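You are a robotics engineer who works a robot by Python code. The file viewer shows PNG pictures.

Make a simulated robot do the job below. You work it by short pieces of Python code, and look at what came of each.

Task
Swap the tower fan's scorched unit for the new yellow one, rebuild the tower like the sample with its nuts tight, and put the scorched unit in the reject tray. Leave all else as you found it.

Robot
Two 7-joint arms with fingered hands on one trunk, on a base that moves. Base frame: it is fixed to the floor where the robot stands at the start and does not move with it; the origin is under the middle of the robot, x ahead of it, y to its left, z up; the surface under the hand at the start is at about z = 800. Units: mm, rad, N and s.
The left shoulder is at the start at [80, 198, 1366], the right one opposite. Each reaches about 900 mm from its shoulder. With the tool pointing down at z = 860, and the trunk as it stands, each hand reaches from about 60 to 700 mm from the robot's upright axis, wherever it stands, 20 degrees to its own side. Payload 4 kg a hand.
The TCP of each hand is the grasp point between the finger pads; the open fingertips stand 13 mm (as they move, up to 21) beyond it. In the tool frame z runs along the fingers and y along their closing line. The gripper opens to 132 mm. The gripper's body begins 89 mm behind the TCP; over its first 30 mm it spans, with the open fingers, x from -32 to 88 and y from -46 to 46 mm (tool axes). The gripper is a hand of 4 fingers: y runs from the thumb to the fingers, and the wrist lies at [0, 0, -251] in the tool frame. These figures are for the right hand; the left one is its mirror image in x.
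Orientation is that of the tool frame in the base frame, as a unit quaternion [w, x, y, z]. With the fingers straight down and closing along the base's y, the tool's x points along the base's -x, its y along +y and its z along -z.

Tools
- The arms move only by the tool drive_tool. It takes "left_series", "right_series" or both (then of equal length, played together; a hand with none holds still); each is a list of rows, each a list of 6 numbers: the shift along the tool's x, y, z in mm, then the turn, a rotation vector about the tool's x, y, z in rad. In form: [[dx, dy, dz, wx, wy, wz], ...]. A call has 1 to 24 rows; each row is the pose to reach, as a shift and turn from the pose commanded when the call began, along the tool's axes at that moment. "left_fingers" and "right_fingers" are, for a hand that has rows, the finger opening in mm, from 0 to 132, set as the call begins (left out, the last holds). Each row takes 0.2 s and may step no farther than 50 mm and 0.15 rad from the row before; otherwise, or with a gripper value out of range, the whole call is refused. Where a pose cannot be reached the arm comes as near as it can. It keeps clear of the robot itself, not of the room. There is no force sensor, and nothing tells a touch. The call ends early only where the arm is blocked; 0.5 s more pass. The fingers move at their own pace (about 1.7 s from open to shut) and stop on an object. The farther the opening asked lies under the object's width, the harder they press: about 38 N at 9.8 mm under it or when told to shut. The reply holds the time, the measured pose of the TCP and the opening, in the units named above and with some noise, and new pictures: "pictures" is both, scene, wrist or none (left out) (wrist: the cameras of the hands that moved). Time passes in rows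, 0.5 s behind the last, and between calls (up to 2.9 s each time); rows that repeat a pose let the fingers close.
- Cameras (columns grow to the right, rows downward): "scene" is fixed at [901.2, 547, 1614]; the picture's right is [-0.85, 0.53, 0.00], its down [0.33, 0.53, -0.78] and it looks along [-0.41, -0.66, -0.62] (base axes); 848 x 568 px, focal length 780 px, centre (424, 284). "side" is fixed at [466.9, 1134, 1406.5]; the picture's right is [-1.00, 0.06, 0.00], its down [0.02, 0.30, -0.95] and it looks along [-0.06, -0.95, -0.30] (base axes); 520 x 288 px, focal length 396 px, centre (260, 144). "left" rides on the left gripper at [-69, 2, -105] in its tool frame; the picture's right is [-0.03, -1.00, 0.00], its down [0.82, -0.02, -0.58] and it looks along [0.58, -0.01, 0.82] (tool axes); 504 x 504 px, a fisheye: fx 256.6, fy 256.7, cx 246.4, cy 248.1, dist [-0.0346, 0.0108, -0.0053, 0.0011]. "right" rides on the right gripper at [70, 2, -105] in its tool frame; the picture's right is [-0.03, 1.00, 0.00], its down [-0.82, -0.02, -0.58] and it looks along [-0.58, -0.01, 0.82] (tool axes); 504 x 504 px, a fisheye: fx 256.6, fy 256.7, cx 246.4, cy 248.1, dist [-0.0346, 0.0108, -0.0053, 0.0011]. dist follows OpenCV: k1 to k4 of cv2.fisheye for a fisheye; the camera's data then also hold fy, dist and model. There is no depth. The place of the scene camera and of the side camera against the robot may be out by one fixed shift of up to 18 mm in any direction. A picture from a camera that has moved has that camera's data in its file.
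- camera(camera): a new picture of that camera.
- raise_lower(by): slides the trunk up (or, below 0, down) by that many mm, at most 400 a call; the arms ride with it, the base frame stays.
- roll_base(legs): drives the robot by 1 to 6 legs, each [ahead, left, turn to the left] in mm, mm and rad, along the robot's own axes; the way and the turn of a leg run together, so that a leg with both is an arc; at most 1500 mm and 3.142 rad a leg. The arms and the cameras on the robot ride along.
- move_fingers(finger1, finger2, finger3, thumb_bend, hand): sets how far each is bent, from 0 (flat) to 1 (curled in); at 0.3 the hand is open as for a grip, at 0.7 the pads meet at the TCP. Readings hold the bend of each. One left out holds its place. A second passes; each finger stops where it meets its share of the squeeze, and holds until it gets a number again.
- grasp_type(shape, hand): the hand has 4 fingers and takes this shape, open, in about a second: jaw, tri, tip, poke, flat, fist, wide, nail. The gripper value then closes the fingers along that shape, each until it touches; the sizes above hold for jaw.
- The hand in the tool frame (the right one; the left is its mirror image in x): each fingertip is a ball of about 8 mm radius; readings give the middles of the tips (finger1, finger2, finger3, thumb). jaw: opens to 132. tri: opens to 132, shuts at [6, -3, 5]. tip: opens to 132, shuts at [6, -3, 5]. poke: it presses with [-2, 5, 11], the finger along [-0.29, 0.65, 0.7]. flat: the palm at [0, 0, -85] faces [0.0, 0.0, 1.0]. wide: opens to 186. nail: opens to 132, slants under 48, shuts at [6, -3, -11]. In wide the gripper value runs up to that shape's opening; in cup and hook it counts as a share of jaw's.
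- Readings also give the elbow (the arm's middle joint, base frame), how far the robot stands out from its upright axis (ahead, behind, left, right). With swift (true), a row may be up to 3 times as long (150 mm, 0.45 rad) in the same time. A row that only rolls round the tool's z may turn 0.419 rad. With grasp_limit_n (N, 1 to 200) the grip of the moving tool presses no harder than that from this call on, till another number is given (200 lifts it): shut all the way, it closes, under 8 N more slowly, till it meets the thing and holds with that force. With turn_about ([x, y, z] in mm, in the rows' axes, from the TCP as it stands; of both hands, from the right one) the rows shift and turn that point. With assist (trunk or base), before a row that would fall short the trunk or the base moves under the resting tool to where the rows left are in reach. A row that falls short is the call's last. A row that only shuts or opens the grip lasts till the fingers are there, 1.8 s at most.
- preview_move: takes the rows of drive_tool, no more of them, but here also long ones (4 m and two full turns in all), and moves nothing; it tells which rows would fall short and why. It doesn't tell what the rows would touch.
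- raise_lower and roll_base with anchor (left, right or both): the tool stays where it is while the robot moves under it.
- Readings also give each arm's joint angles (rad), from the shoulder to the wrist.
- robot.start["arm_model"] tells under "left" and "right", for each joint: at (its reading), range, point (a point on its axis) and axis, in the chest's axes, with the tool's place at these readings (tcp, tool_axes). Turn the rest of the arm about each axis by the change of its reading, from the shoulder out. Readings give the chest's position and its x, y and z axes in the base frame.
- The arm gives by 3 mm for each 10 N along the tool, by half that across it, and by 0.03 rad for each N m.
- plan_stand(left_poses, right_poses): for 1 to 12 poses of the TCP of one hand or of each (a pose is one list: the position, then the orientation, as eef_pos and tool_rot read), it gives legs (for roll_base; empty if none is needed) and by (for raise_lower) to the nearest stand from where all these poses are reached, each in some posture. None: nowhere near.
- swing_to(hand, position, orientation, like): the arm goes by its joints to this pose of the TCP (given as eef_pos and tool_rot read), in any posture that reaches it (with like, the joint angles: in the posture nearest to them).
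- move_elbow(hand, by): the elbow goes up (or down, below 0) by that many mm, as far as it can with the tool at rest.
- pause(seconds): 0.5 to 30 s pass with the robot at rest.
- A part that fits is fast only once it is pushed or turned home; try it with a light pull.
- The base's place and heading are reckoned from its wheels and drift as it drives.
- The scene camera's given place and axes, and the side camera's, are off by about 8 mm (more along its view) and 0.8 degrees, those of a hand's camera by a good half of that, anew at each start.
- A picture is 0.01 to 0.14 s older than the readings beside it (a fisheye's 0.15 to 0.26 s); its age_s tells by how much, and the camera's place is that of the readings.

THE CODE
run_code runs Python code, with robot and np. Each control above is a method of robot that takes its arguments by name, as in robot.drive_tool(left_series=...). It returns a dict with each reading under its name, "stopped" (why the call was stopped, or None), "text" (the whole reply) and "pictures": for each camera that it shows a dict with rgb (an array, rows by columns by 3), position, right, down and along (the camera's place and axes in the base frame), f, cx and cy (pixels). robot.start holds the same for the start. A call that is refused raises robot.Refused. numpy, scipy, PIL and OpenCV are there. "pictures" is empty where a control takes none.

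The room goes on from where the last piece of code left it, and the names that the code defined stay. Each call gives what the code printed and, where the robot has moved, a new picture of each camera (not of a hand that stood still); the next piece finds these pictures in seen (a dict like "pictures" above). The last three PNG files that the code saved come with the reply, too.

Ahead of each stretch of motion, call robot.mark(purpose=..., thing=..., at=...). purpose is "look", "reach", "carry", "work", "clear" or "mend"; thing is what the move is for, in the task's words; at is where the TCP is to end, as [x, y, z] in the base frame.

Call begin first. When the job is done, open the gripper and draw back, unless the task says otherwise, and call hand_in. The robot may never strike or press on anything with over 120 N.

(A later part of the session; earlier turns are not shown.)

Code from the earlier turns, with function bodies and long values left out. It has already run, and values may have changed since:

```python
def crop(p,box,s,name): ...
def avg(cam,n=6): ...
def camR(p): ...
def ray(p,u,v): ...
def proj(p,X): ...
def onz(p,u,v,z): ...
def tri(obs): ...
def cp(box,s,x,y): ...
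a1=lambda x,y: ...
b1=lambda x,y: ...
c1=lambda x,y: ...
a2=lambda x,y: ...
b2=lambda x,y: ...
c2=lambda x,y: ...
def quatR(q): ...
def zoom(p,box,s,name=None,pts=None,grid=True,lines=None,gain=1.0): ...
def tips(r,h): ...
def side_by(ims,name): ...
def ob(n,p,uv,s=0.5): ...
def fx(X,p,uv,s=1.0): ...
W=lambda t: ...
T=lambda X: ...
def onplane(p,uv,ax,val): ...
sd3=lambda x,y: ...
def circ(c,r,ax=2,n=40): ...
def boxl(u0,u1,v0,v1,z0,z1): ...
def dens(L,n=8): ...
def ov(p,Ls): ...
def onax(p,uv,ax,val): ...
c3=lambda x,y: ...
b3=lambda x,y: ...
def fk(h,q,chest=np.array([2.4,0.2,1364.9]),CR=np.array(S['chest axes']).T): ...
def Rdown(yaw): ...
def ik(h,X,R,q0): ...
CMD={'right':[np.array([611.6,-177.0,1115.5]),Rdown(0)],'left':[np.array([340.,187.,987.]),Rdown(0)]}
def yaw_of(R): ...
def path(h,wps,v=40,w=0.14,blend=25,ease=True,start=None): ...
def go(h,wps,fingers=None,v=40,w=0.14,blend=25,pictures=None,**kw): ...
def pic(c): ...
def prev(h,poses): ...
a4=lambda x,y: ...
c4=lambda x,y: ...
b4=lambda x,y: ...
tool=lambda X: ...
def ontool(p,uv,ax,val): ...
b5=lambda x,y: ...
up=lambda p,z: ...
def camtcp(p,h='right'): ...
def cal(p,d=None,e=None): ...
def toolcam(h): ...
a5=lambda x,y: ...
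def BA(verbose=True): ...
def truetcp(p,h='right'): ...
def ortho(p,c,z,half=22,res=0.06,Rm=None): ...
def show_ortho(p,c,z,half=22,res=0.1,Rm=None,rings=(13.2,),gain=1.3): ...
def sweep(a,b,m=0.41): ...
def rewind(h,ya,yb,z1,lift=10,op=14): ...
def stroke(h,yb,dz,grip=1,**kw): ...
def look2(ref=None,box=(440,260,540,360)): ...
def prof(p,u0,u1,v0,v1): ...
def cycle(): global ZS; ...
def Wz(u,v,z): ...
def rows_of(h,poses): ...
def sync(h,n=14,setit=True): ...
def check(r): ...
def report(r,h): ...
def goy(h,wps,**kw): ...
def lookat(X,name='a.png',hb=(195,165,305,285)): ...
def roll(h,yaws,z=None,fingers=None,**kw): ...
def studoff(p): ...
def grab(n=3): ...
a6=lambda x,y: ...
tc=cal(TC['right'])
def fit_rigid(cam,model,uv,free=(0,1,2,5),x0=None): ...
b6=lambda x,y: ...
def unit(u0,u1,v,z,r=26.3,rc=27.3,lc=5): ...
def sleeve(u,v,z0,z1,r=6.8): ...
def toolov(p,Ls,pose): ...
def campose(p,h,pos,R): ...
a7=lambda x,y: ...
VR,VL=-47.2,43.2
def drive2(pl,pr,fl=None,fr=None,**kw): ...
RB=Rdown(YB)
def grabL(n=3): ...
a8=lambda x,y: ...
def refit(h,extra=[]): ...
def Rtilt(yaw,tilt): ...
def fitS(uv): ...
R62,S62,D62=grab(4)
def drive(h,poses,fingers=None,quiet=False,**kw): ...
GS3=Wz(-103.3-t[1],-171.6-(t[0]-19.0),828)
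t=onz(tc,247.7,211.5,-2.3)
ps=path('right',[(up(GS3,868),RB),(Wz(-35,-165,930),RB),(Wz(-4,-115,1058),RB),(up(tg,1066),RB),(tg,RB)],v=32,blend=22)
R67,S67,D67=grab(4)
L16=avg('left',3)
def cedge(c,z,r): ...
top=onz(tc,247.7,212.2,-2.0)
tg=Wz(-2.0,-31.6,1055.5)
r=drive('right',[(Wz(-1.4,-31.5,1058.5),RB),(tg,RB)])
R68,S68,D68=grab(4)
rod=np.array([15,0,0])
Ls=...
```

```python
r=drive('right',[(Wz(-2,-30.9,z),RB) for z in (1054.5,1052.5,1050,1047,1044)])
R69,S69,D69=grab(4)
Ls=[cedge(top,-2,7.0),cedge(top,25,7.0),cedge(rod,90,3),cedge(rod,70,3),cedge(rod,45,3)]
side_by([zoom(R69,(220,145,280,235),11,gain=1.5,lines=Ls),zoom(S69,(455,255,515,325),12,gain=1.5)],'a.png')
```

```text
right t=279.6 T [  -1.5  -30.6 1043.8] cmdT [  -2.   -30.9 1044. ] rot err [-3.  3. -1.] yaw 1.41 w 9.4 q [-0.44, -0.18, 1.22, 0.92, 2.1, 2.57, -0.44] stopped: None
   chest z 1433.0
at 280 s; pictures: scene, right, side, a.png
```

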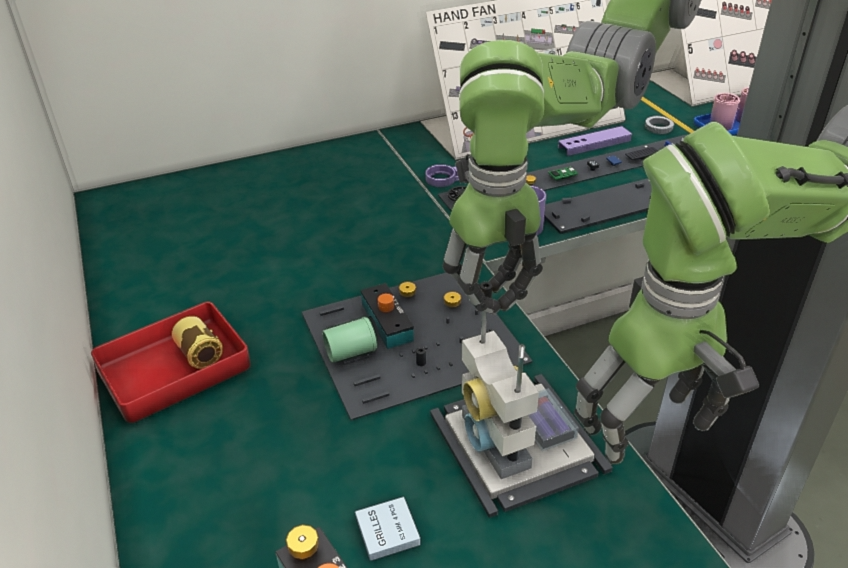

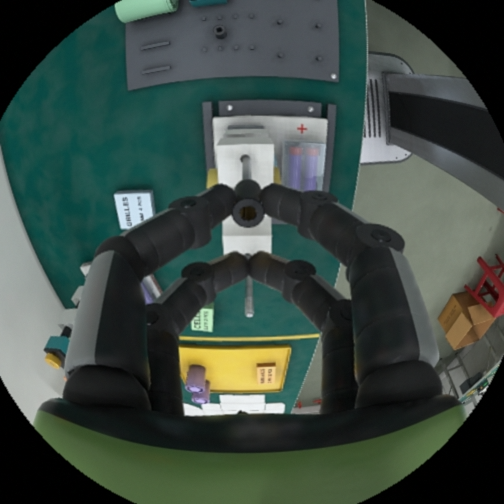

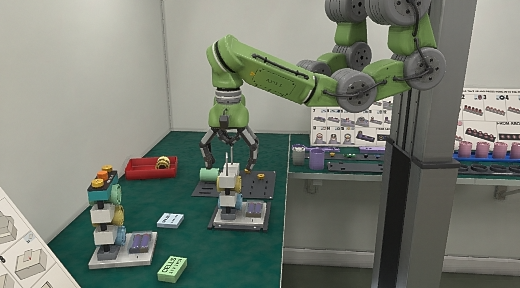

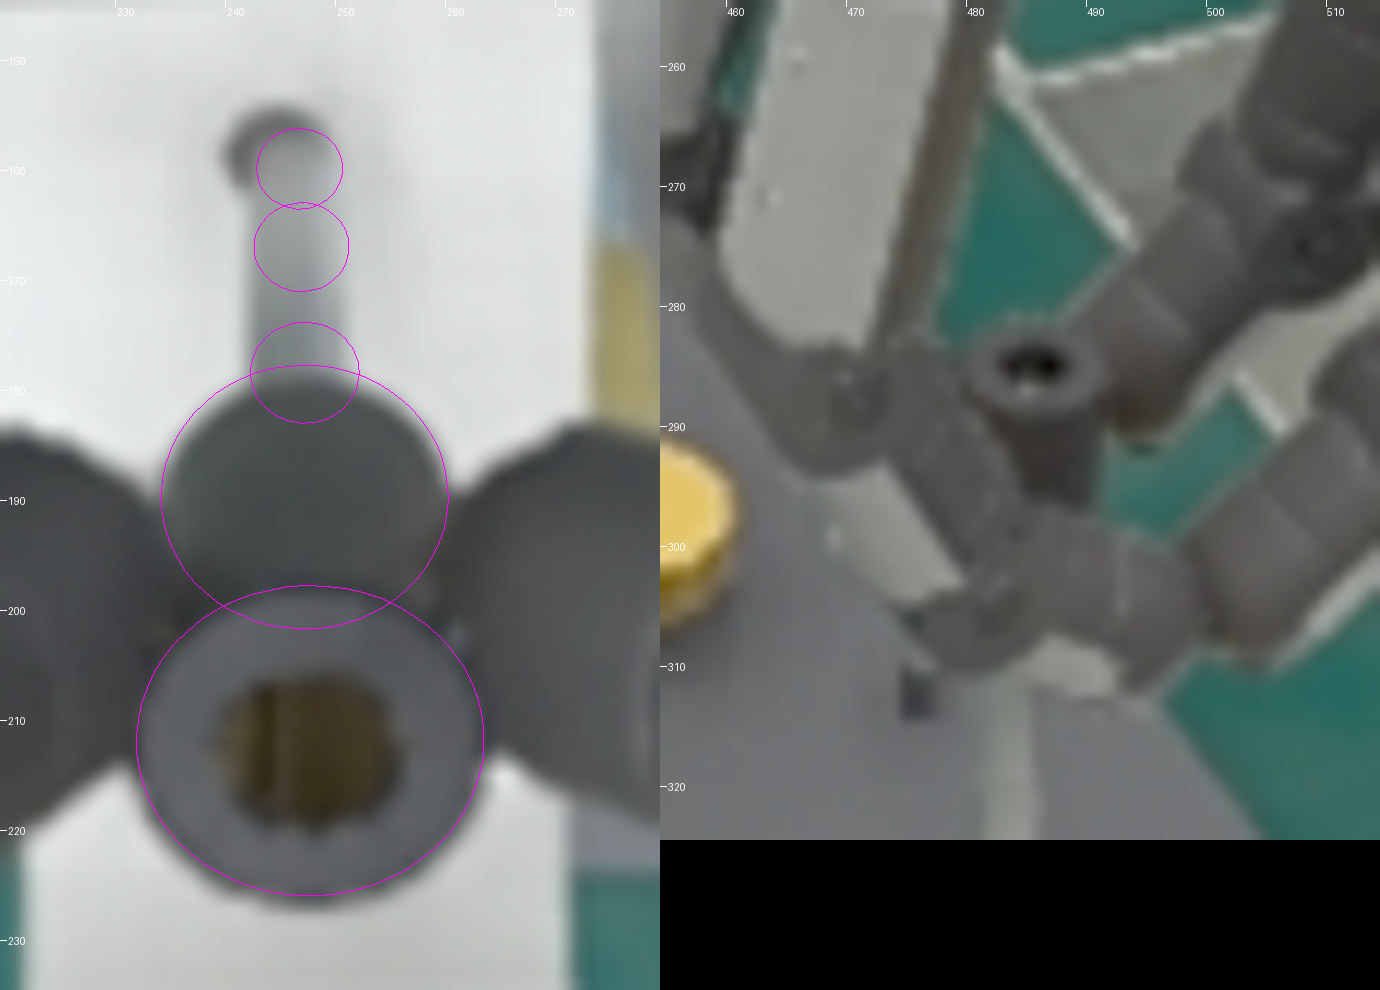

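```python
r=drive('right',[(Wz(-1.5,-31.2,z),RB) for z in (1039,1029,1016,1003,992,985,981.5,980)])
R70,S70,D70=grab(4)
side_by([zoom(R70,(205,160,295,270),9,gain=1.5),zoom(S70,(450,285,520,365),12,gain=1.5)],'a.png')
```

```text
right t=281.4 T [ -1.5 -31.1 979.7] cmdT [ -1.5 -31.2 980. ] rot err [-3.  3. -1.] yaw 1.41 w 9.3 q [-0.44, -0.14, 0.98, 1.0, 2.26, 2.35, -0.28] stopped: None
   chest z 1433.0
at 281 s; pictures: scene, right, side, a.png
```

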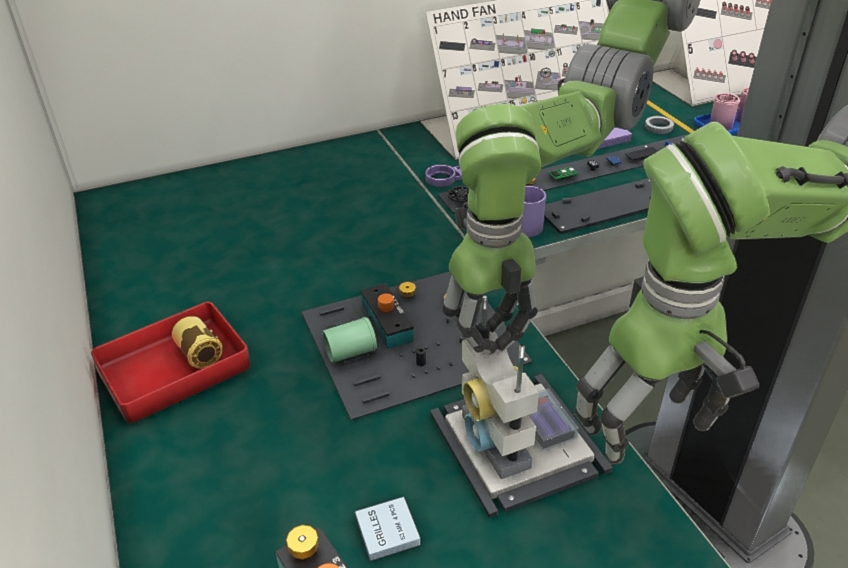

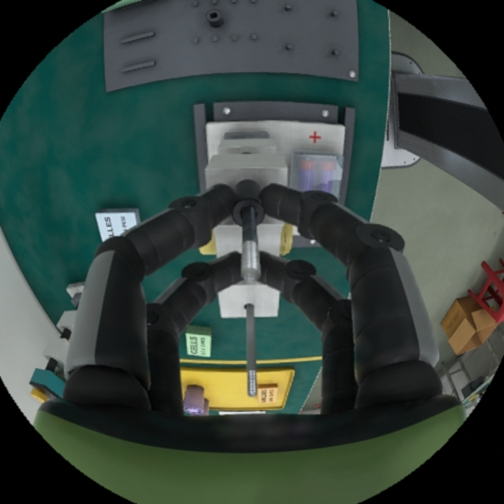

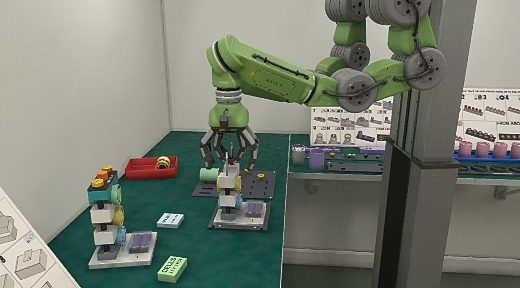

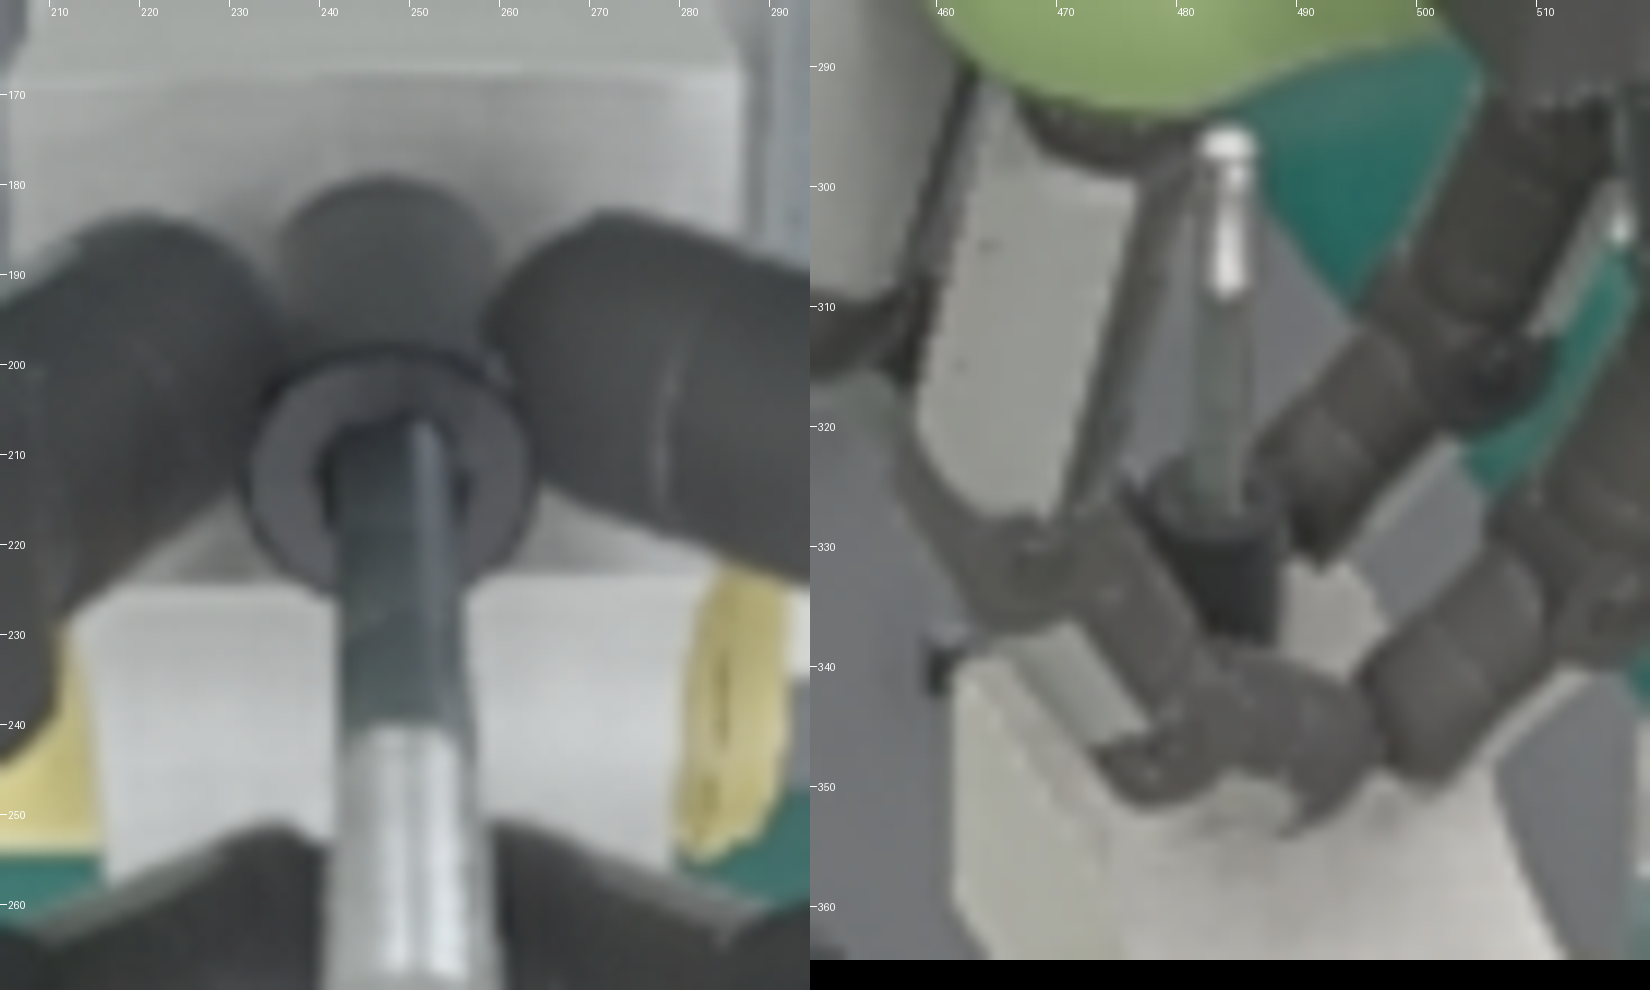

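```python
robot.mark(purpose='clear',thing='sleeve',at=Wz(-1.5,-100,1000).tolist())
GS4=Wz(28.0,-169.0,826)
p0=CMD['right'][0]
ps=[(p0,RB),(up(p0,981),RB)]+path('right',[(up(p0,1004),RB),(Wz(-1.5,-100,1002),RB),(up(GS4,930),RB),(up(GS4,857),RB)],v=32,blend=14,start=[up(p0,981),RB]); print([T(p[0]).round(0).tolist() for p in ps])
r=drive('right',ps[:6],fingers=32)
robot.mark(purpose='reach',thing='sleeve',at=GS4.tolist())
r=drive('right',ps[6:])
R71,S71,D71=grab(4)
zoom(R71,(190,140,310,250),8,'a.png',gain=1.8)
zoom(S71,(440,285,560,420),7,'b.png',gain=1.4)
```

```text
[[-2.0, -31.0, 980.0], [-2.0, -31.0, 981.0], [-1.0, -32.0, 996.0], [-1.0, -55.0, 1003.0], [-1.0, -86.0, 1002.0], [3.0, -111.0, 990.0], [12.0, -133.0, 968.0], [21.0, -153.0, 947.0], [28.0, -168.0, 923.0], [28.0, -169.0, 891.0], [28.0, -169.0, 868.0], [28.0, -169.0, 857.0]]
right t=284.1 T [   1.5 -112.6  988.9] cmdT [   3.3 -111.3  990.2] rot err [2. 1. 1.] yaw 1.42 w 31.0 q [-0.26, -0.34, 1.15, 1.06, 2.24, 2.39, -0.48] stopped: None
   chest z 1432.6
right t=285.8 T [  28.1 -171.   857.1] cmdT [  28. -169.  857.] rot err [-1.  2.  1.] yaw 1.42 w 31.1 q [-0.11, -0.18, 0.75, 0.99, 2.53, 1.91, -0.35] stopped: None
   chest z 1432.7
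at 286 s; pictures: scene, right, side, a.png, b.png
```

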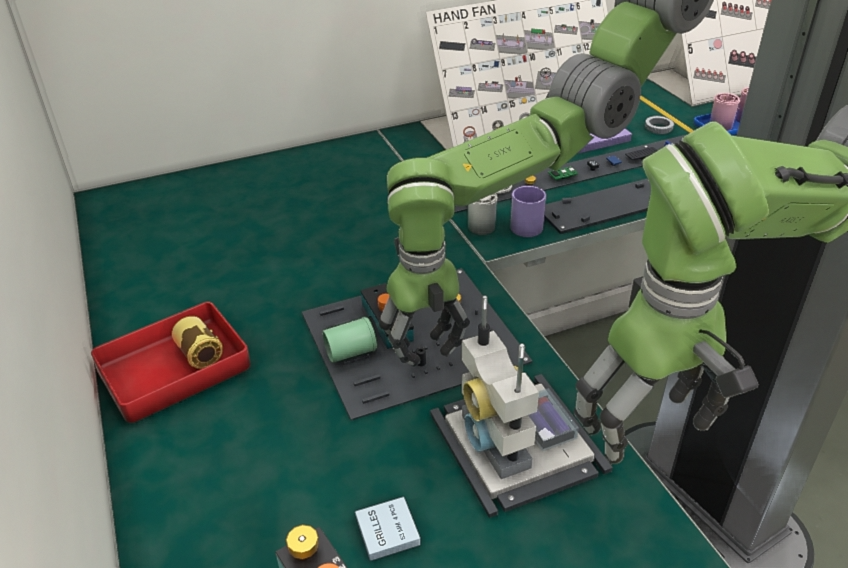

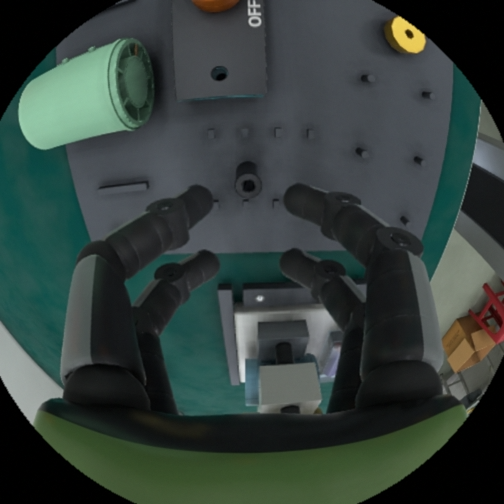

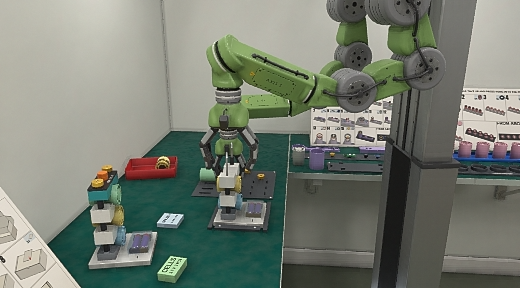

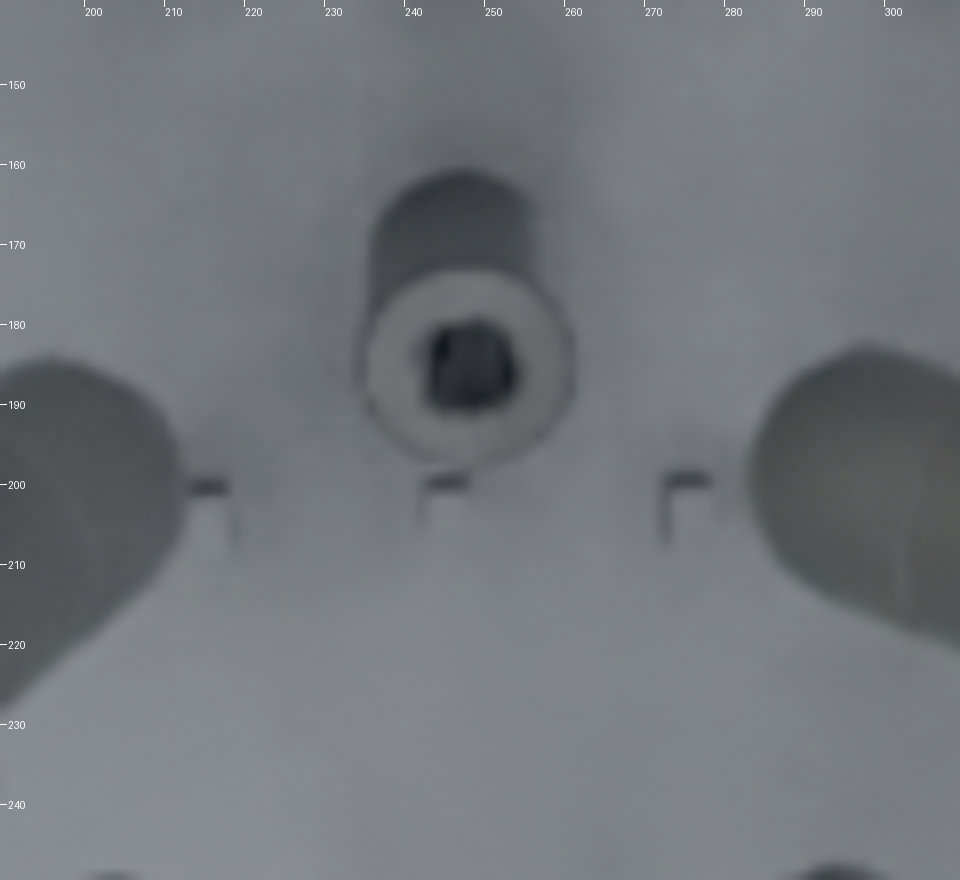

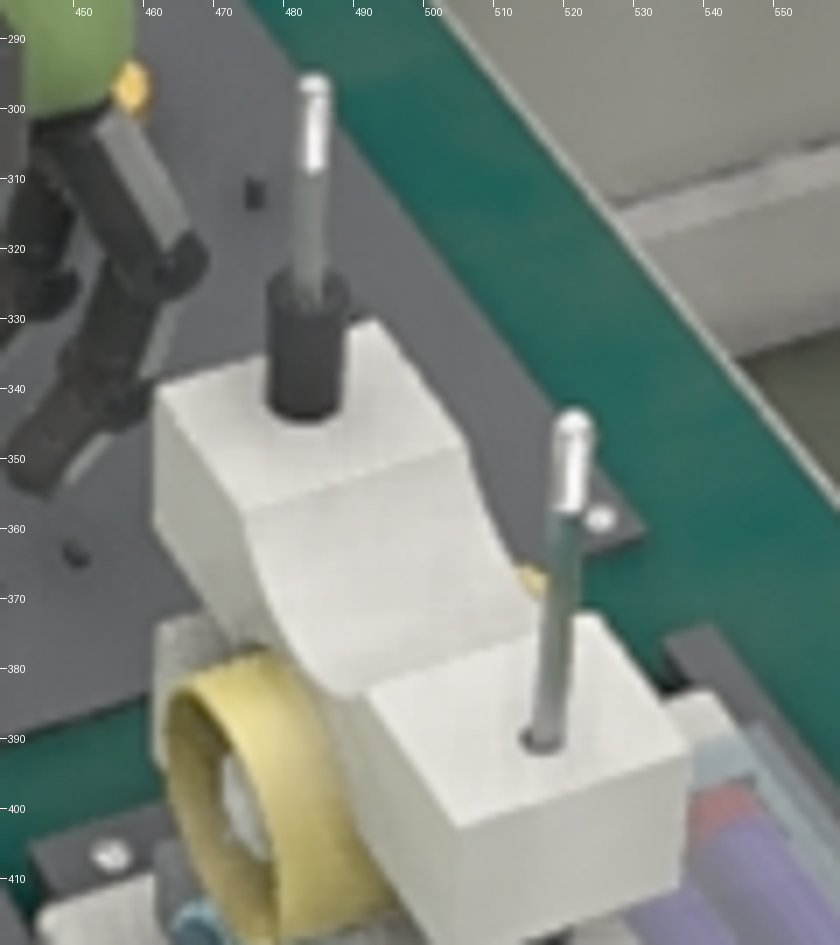

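```python
t=onz(tc,247.9,185.2,26.3); print(t)
GS4=Wz(28.0-t[1],-169-(t[0]-18.6),827.5); print(T(GS4))
r=drive('right',[(up(GS4,z),RB) for z in (851,841,832,827.5)],fingers=27)
R72,S72,D72=grab(4)
zoom(R72,(190,160,310,260),8,'b.png',gain=1.8)
print(r['right_fingertips'],r['right_bend'])
```

```text
[17.5  0.3 26.3]
[  27.7 -167.9  827.5]
right t=286.8 T [  28.8 -169.   827.5] cmdT [  27.7 -167.9  827.5] rot err [-1.  2.  1.] yaw 1.42 w 26.6 q [-0.11, -0.12, 0.66, 0.94, 2.58, 1.8, -0.3] stopped: None
   chest z 1432.6
[[17.7, 20.8, 7.0], [-17.8, 21.1, 5.4], [-17.9, -20.9, 4.0], [18.9, -21.8, 4.8]] [0.62, 0.62, 0.62, 0.62]
at 287 s; pictures: scene, right, side, b.png
```

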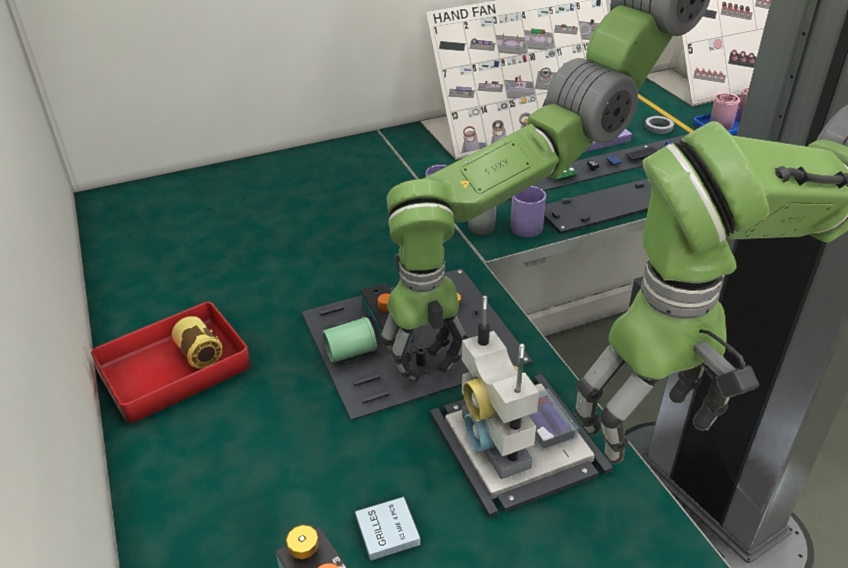

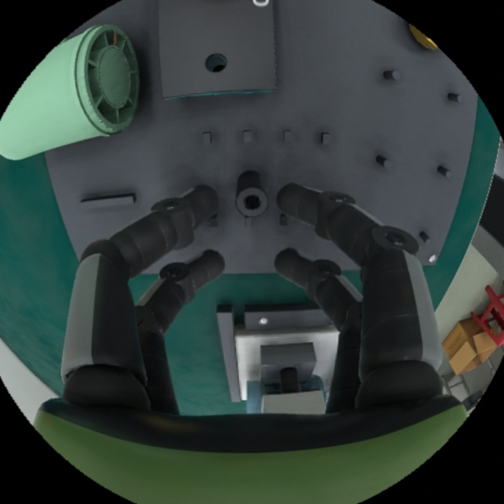

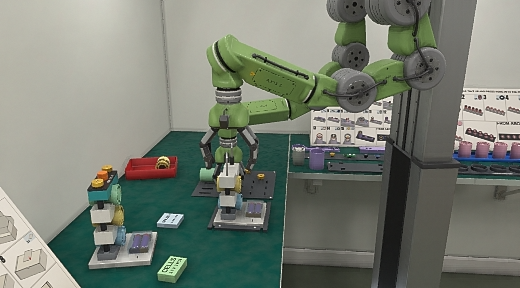

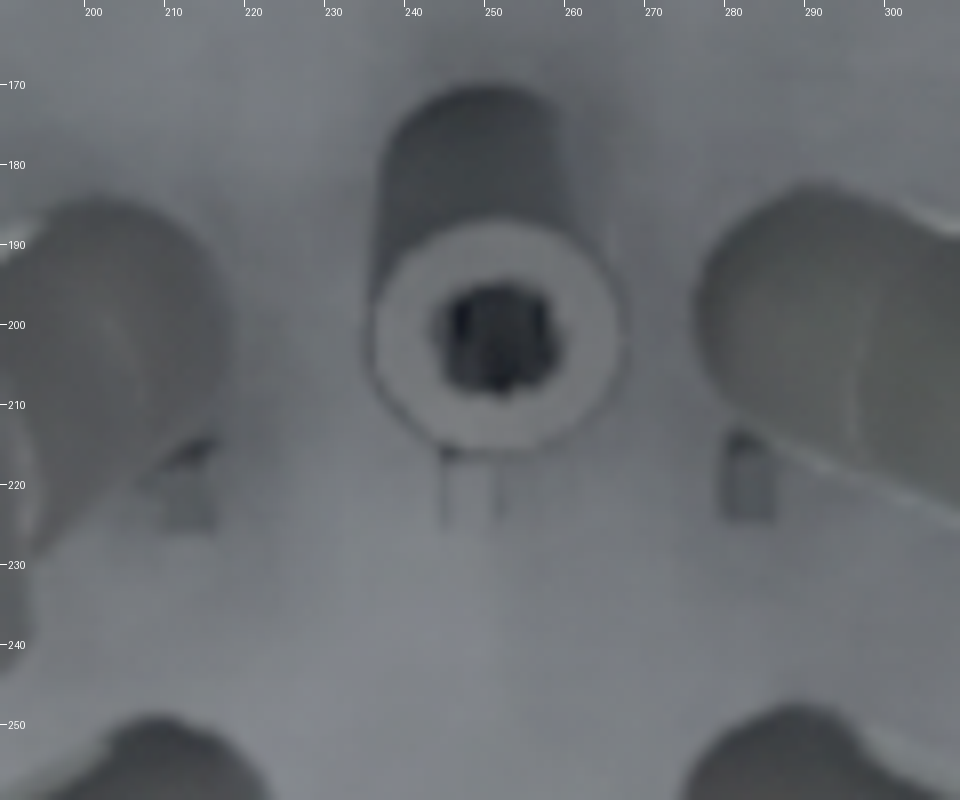

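```python
t=onz(tc,251.4,201.5,-3.2); print(t)
GS4=Wz(27.7-t[1],-167.9-(t[0]-18.6),827.5); print(T(GS4))
r=drive('right',[(GS4,RB)])
p=avg('right',3); p['cam']='right'
r=drive('right',[(GS4,RB)],fingers=6,grasp_limit_n=14)
R73,S73,D73=grab(4)
side_by([zoom(p,(200,160,300,260),8,gain=1.8),zoom(R73,(200,160,300,260),8,gain=1.8)],'b.png')
print(r['right_fingertips'],r['right_bend'])
```

```text
[21.   1.5 -3.2]
[  26.2 -170.3  827.5]
right t=287.4 T [  26.6 -172.1  828.6] cmdT [  26.2 -170.3  827.5] rot err [-1.  2.  1.] yaw 1.42 w 26.9 q [-0.1, -0.13, 0.67, 0.95, 2.58, 1.8, -0.3] stopped: None
   chest z 1432.6
right t=288.7 T [  26.8 -171.9  828.5] cmdT [  26.2 -170.3  827.5] rot err [-1.  2.  1.] yaw 1.42 w 9.3 q [-0.1, -0.13, 0.67, 0.95, 2.58, 1.8, -0.3] stopped: None
   chest z 1432.6
[[18.3, 12.4, 5.2], [-18.2, 6.1, 3.0], [-18.0, -6.8, 3.2], [19.3, -11.9, 5.9]] [0.67, 0.71, 0.71, 0.67]
at 289 s; pictures: scene, right, side, b.png
```

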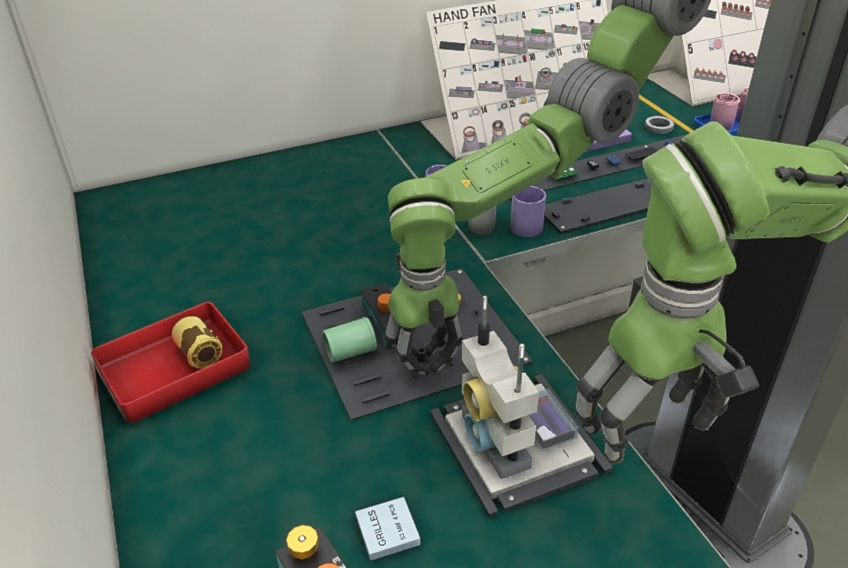

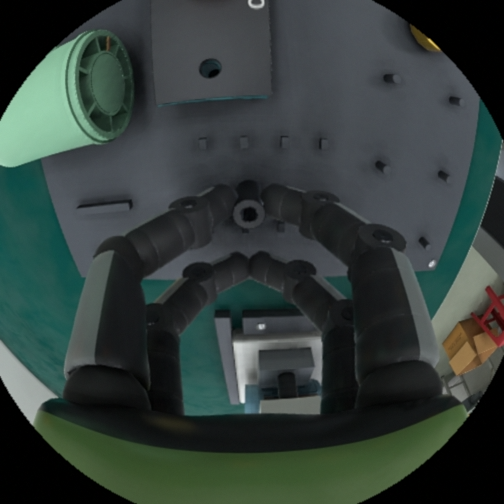

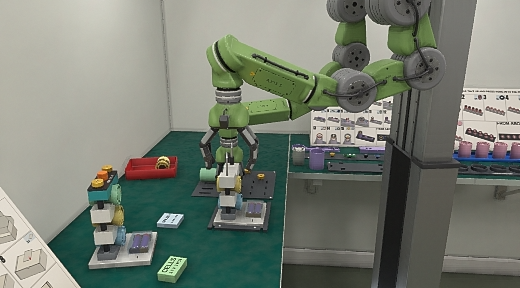

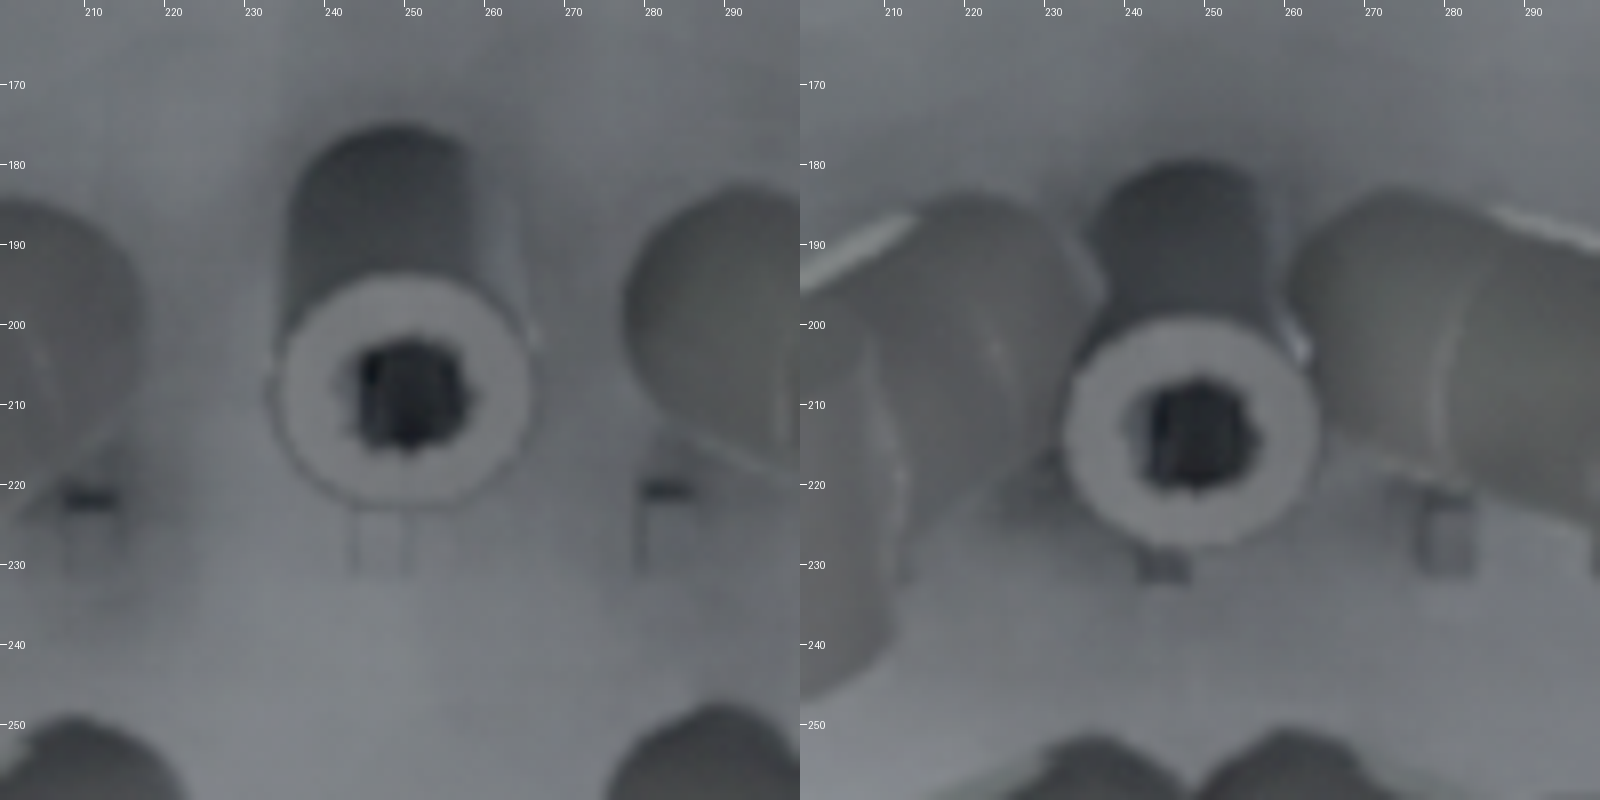

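```python
top=onz(tc,248.2,213.6,-2.3); print(top)
tg=Wz(-2.0,58.6,1057)
robot.mark(purpose='carry',thing='sleeve',at=up(tg,980).tolist())
ps=path('right',[(up(GS4,870),RB),(Wz(14,-125,1060),RB),(Wz(4,-40,1070),RB),(up(tg,1066),RB),(tg,RB)],v=34,blend=18); print([T(p[0]).round(0).tolist() for p in ps])
r=drive('right',ps)
R74,S74,D74=grab(4)
rod=top.copy(); Ls=[cedge(top,-2.3,7.0),cedge(top,24.7,7.0),cedge(rod,103,3),cedge(rod,70,3),cedge(rod,45,3),cedge([rod[0]+90.6,0],29.7,2),cedge([rod[0]+90.6,0],76,7)]
side_by([zoom(R74,(220,145,280,235),11,gain=1.5,lines=Ls),zoom(R74,(215,10,275,100),11,gain=1.5,lines=Ls)],'a.png')
zoom(S74,(490,300,560,380),12,'b.png',gain=1.5)
```

```text
[14.7  0.1 -2.3]
[[26.0, -170.0, 843.0], [26.0, -169.0, 875.0], [24.0, -162.0, 906.0], [22.0, -154.0, 937.0], [20.0, -147.0, 968.0], [18.0, -140.0, 999.0], [16.0, -132.0, 1029.0], [14.0, -122.0, 1056.0], [10.0, -94.0, 1064.0], [7.0, -62.0, 1067.0], [4.0, -31.0, 1069.0], [2.0, 1.0, 1068.0], [-0.0, 33.0, 1067.0], [-2.0, 55.0, 1064.0], [-2.0, 59.0, 1057.0]]
right t=292.3 T [  -1.7   60.6 1057.7] cmdT [  -2.    58.6 1057. ] rot err [-1.  2.  1.] yaw 1.42 w 5.3 q [-0.6, 0.11, 1.06, 0.76, 2.15, 2.51, -0.24] stopped: None
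   chest z 1433.0
at 292 s; pictures: scene, right, side, a.png, b.png
```

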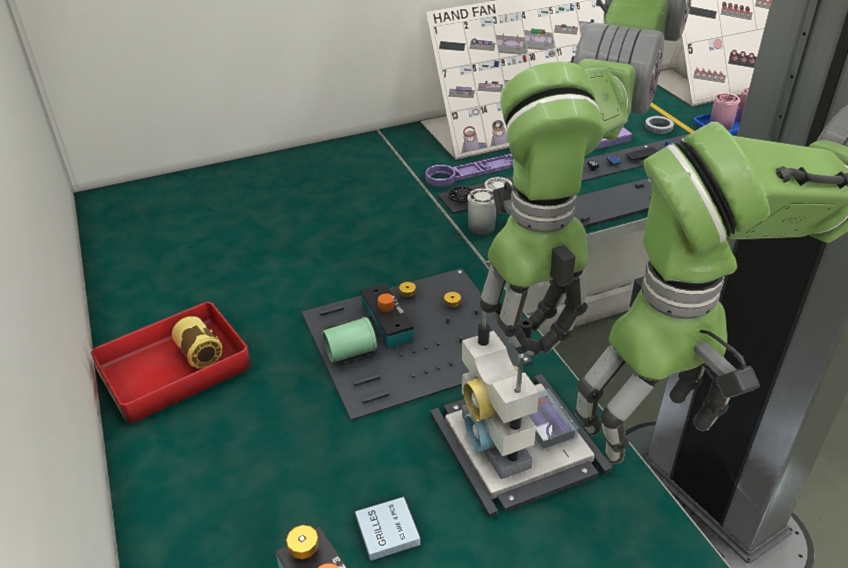

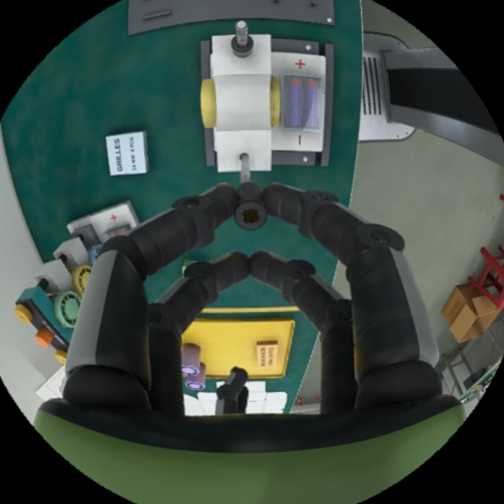

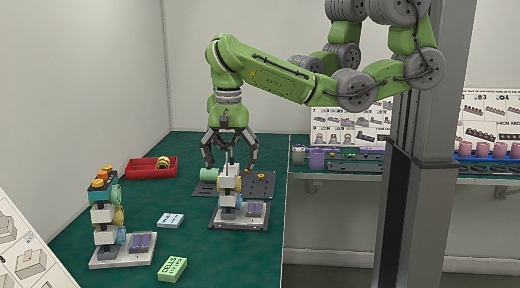

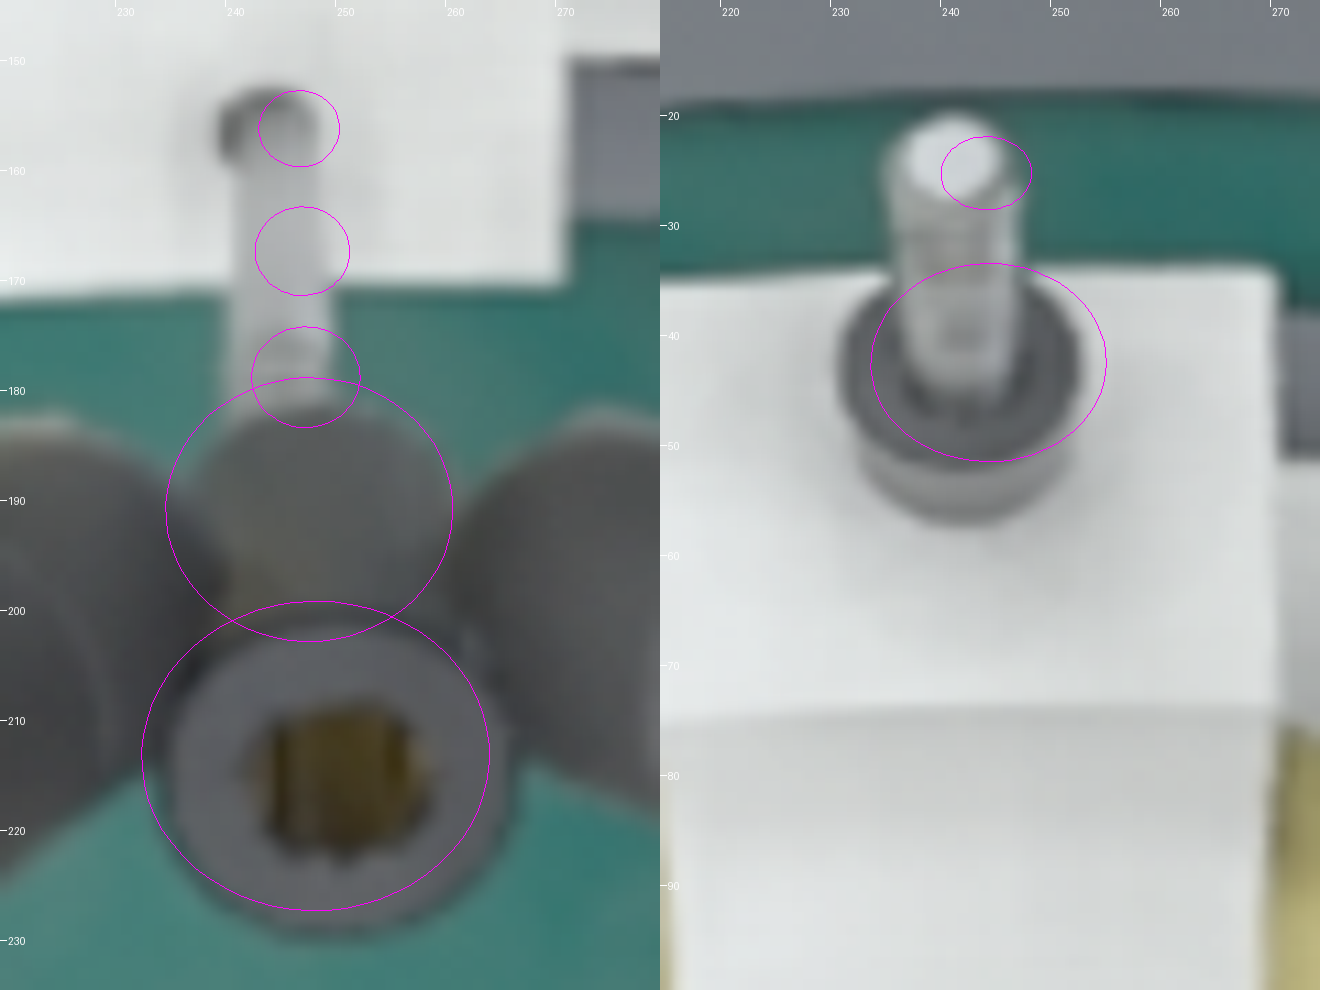

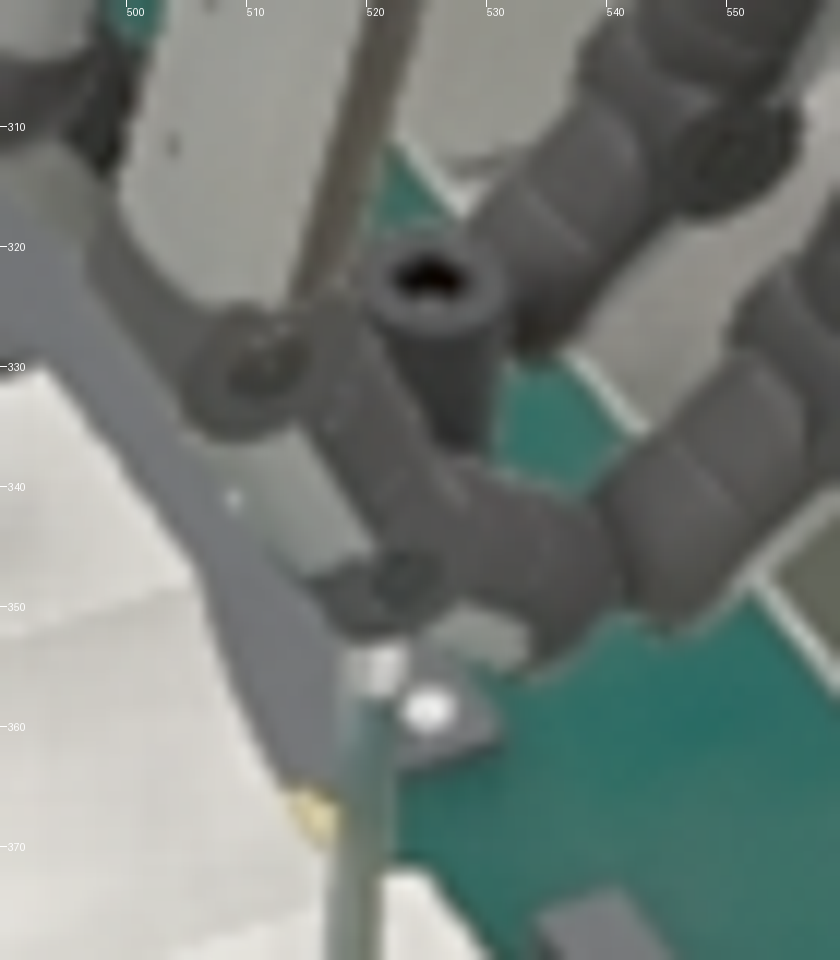

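```python
r=drive('right',[(Wz(-0.6,57.6,1056),RB),(Wz(0.0,57.2,1055),RB)])
R75,S75,D75=grab(3)
rod=np.array([13.4,0.7,0]); Ls=[cedge([13.6,1.1],-2.3,7.0),cedge(rod,24.7,7.0),cedge(rod,101,3),cedge(rod,70,3),cedge(rod,45,3),cedge([rod[0]+90.6,0.7],27.7,2),cedge([rod[0]+90.6,0.7],74,7)]
side_by([zoom(R75,(220,145,280,235),11,gain=1.5,lines=Ls),zoom(R75,(215,10,275,100),11,gain=1.5,lines=Ls)],'a.png')
zoom(S75,(490,300,560,380),12,'b.png',gain=1.5)
```

```text
right t=293.9 T [  -0.1   58.2 1055.3] cmdT [   0.    57.2 1055. ] rot err [ 0.  0. -0.] yaw 1.41 w 5.4 q [-0.59, 0.11, 1.06, 0.77, 2.15, 2.51, -0.24] stopped: None
   chest z 1432.9
at 294 s; pictures: scene, side, a.png, b.png
```

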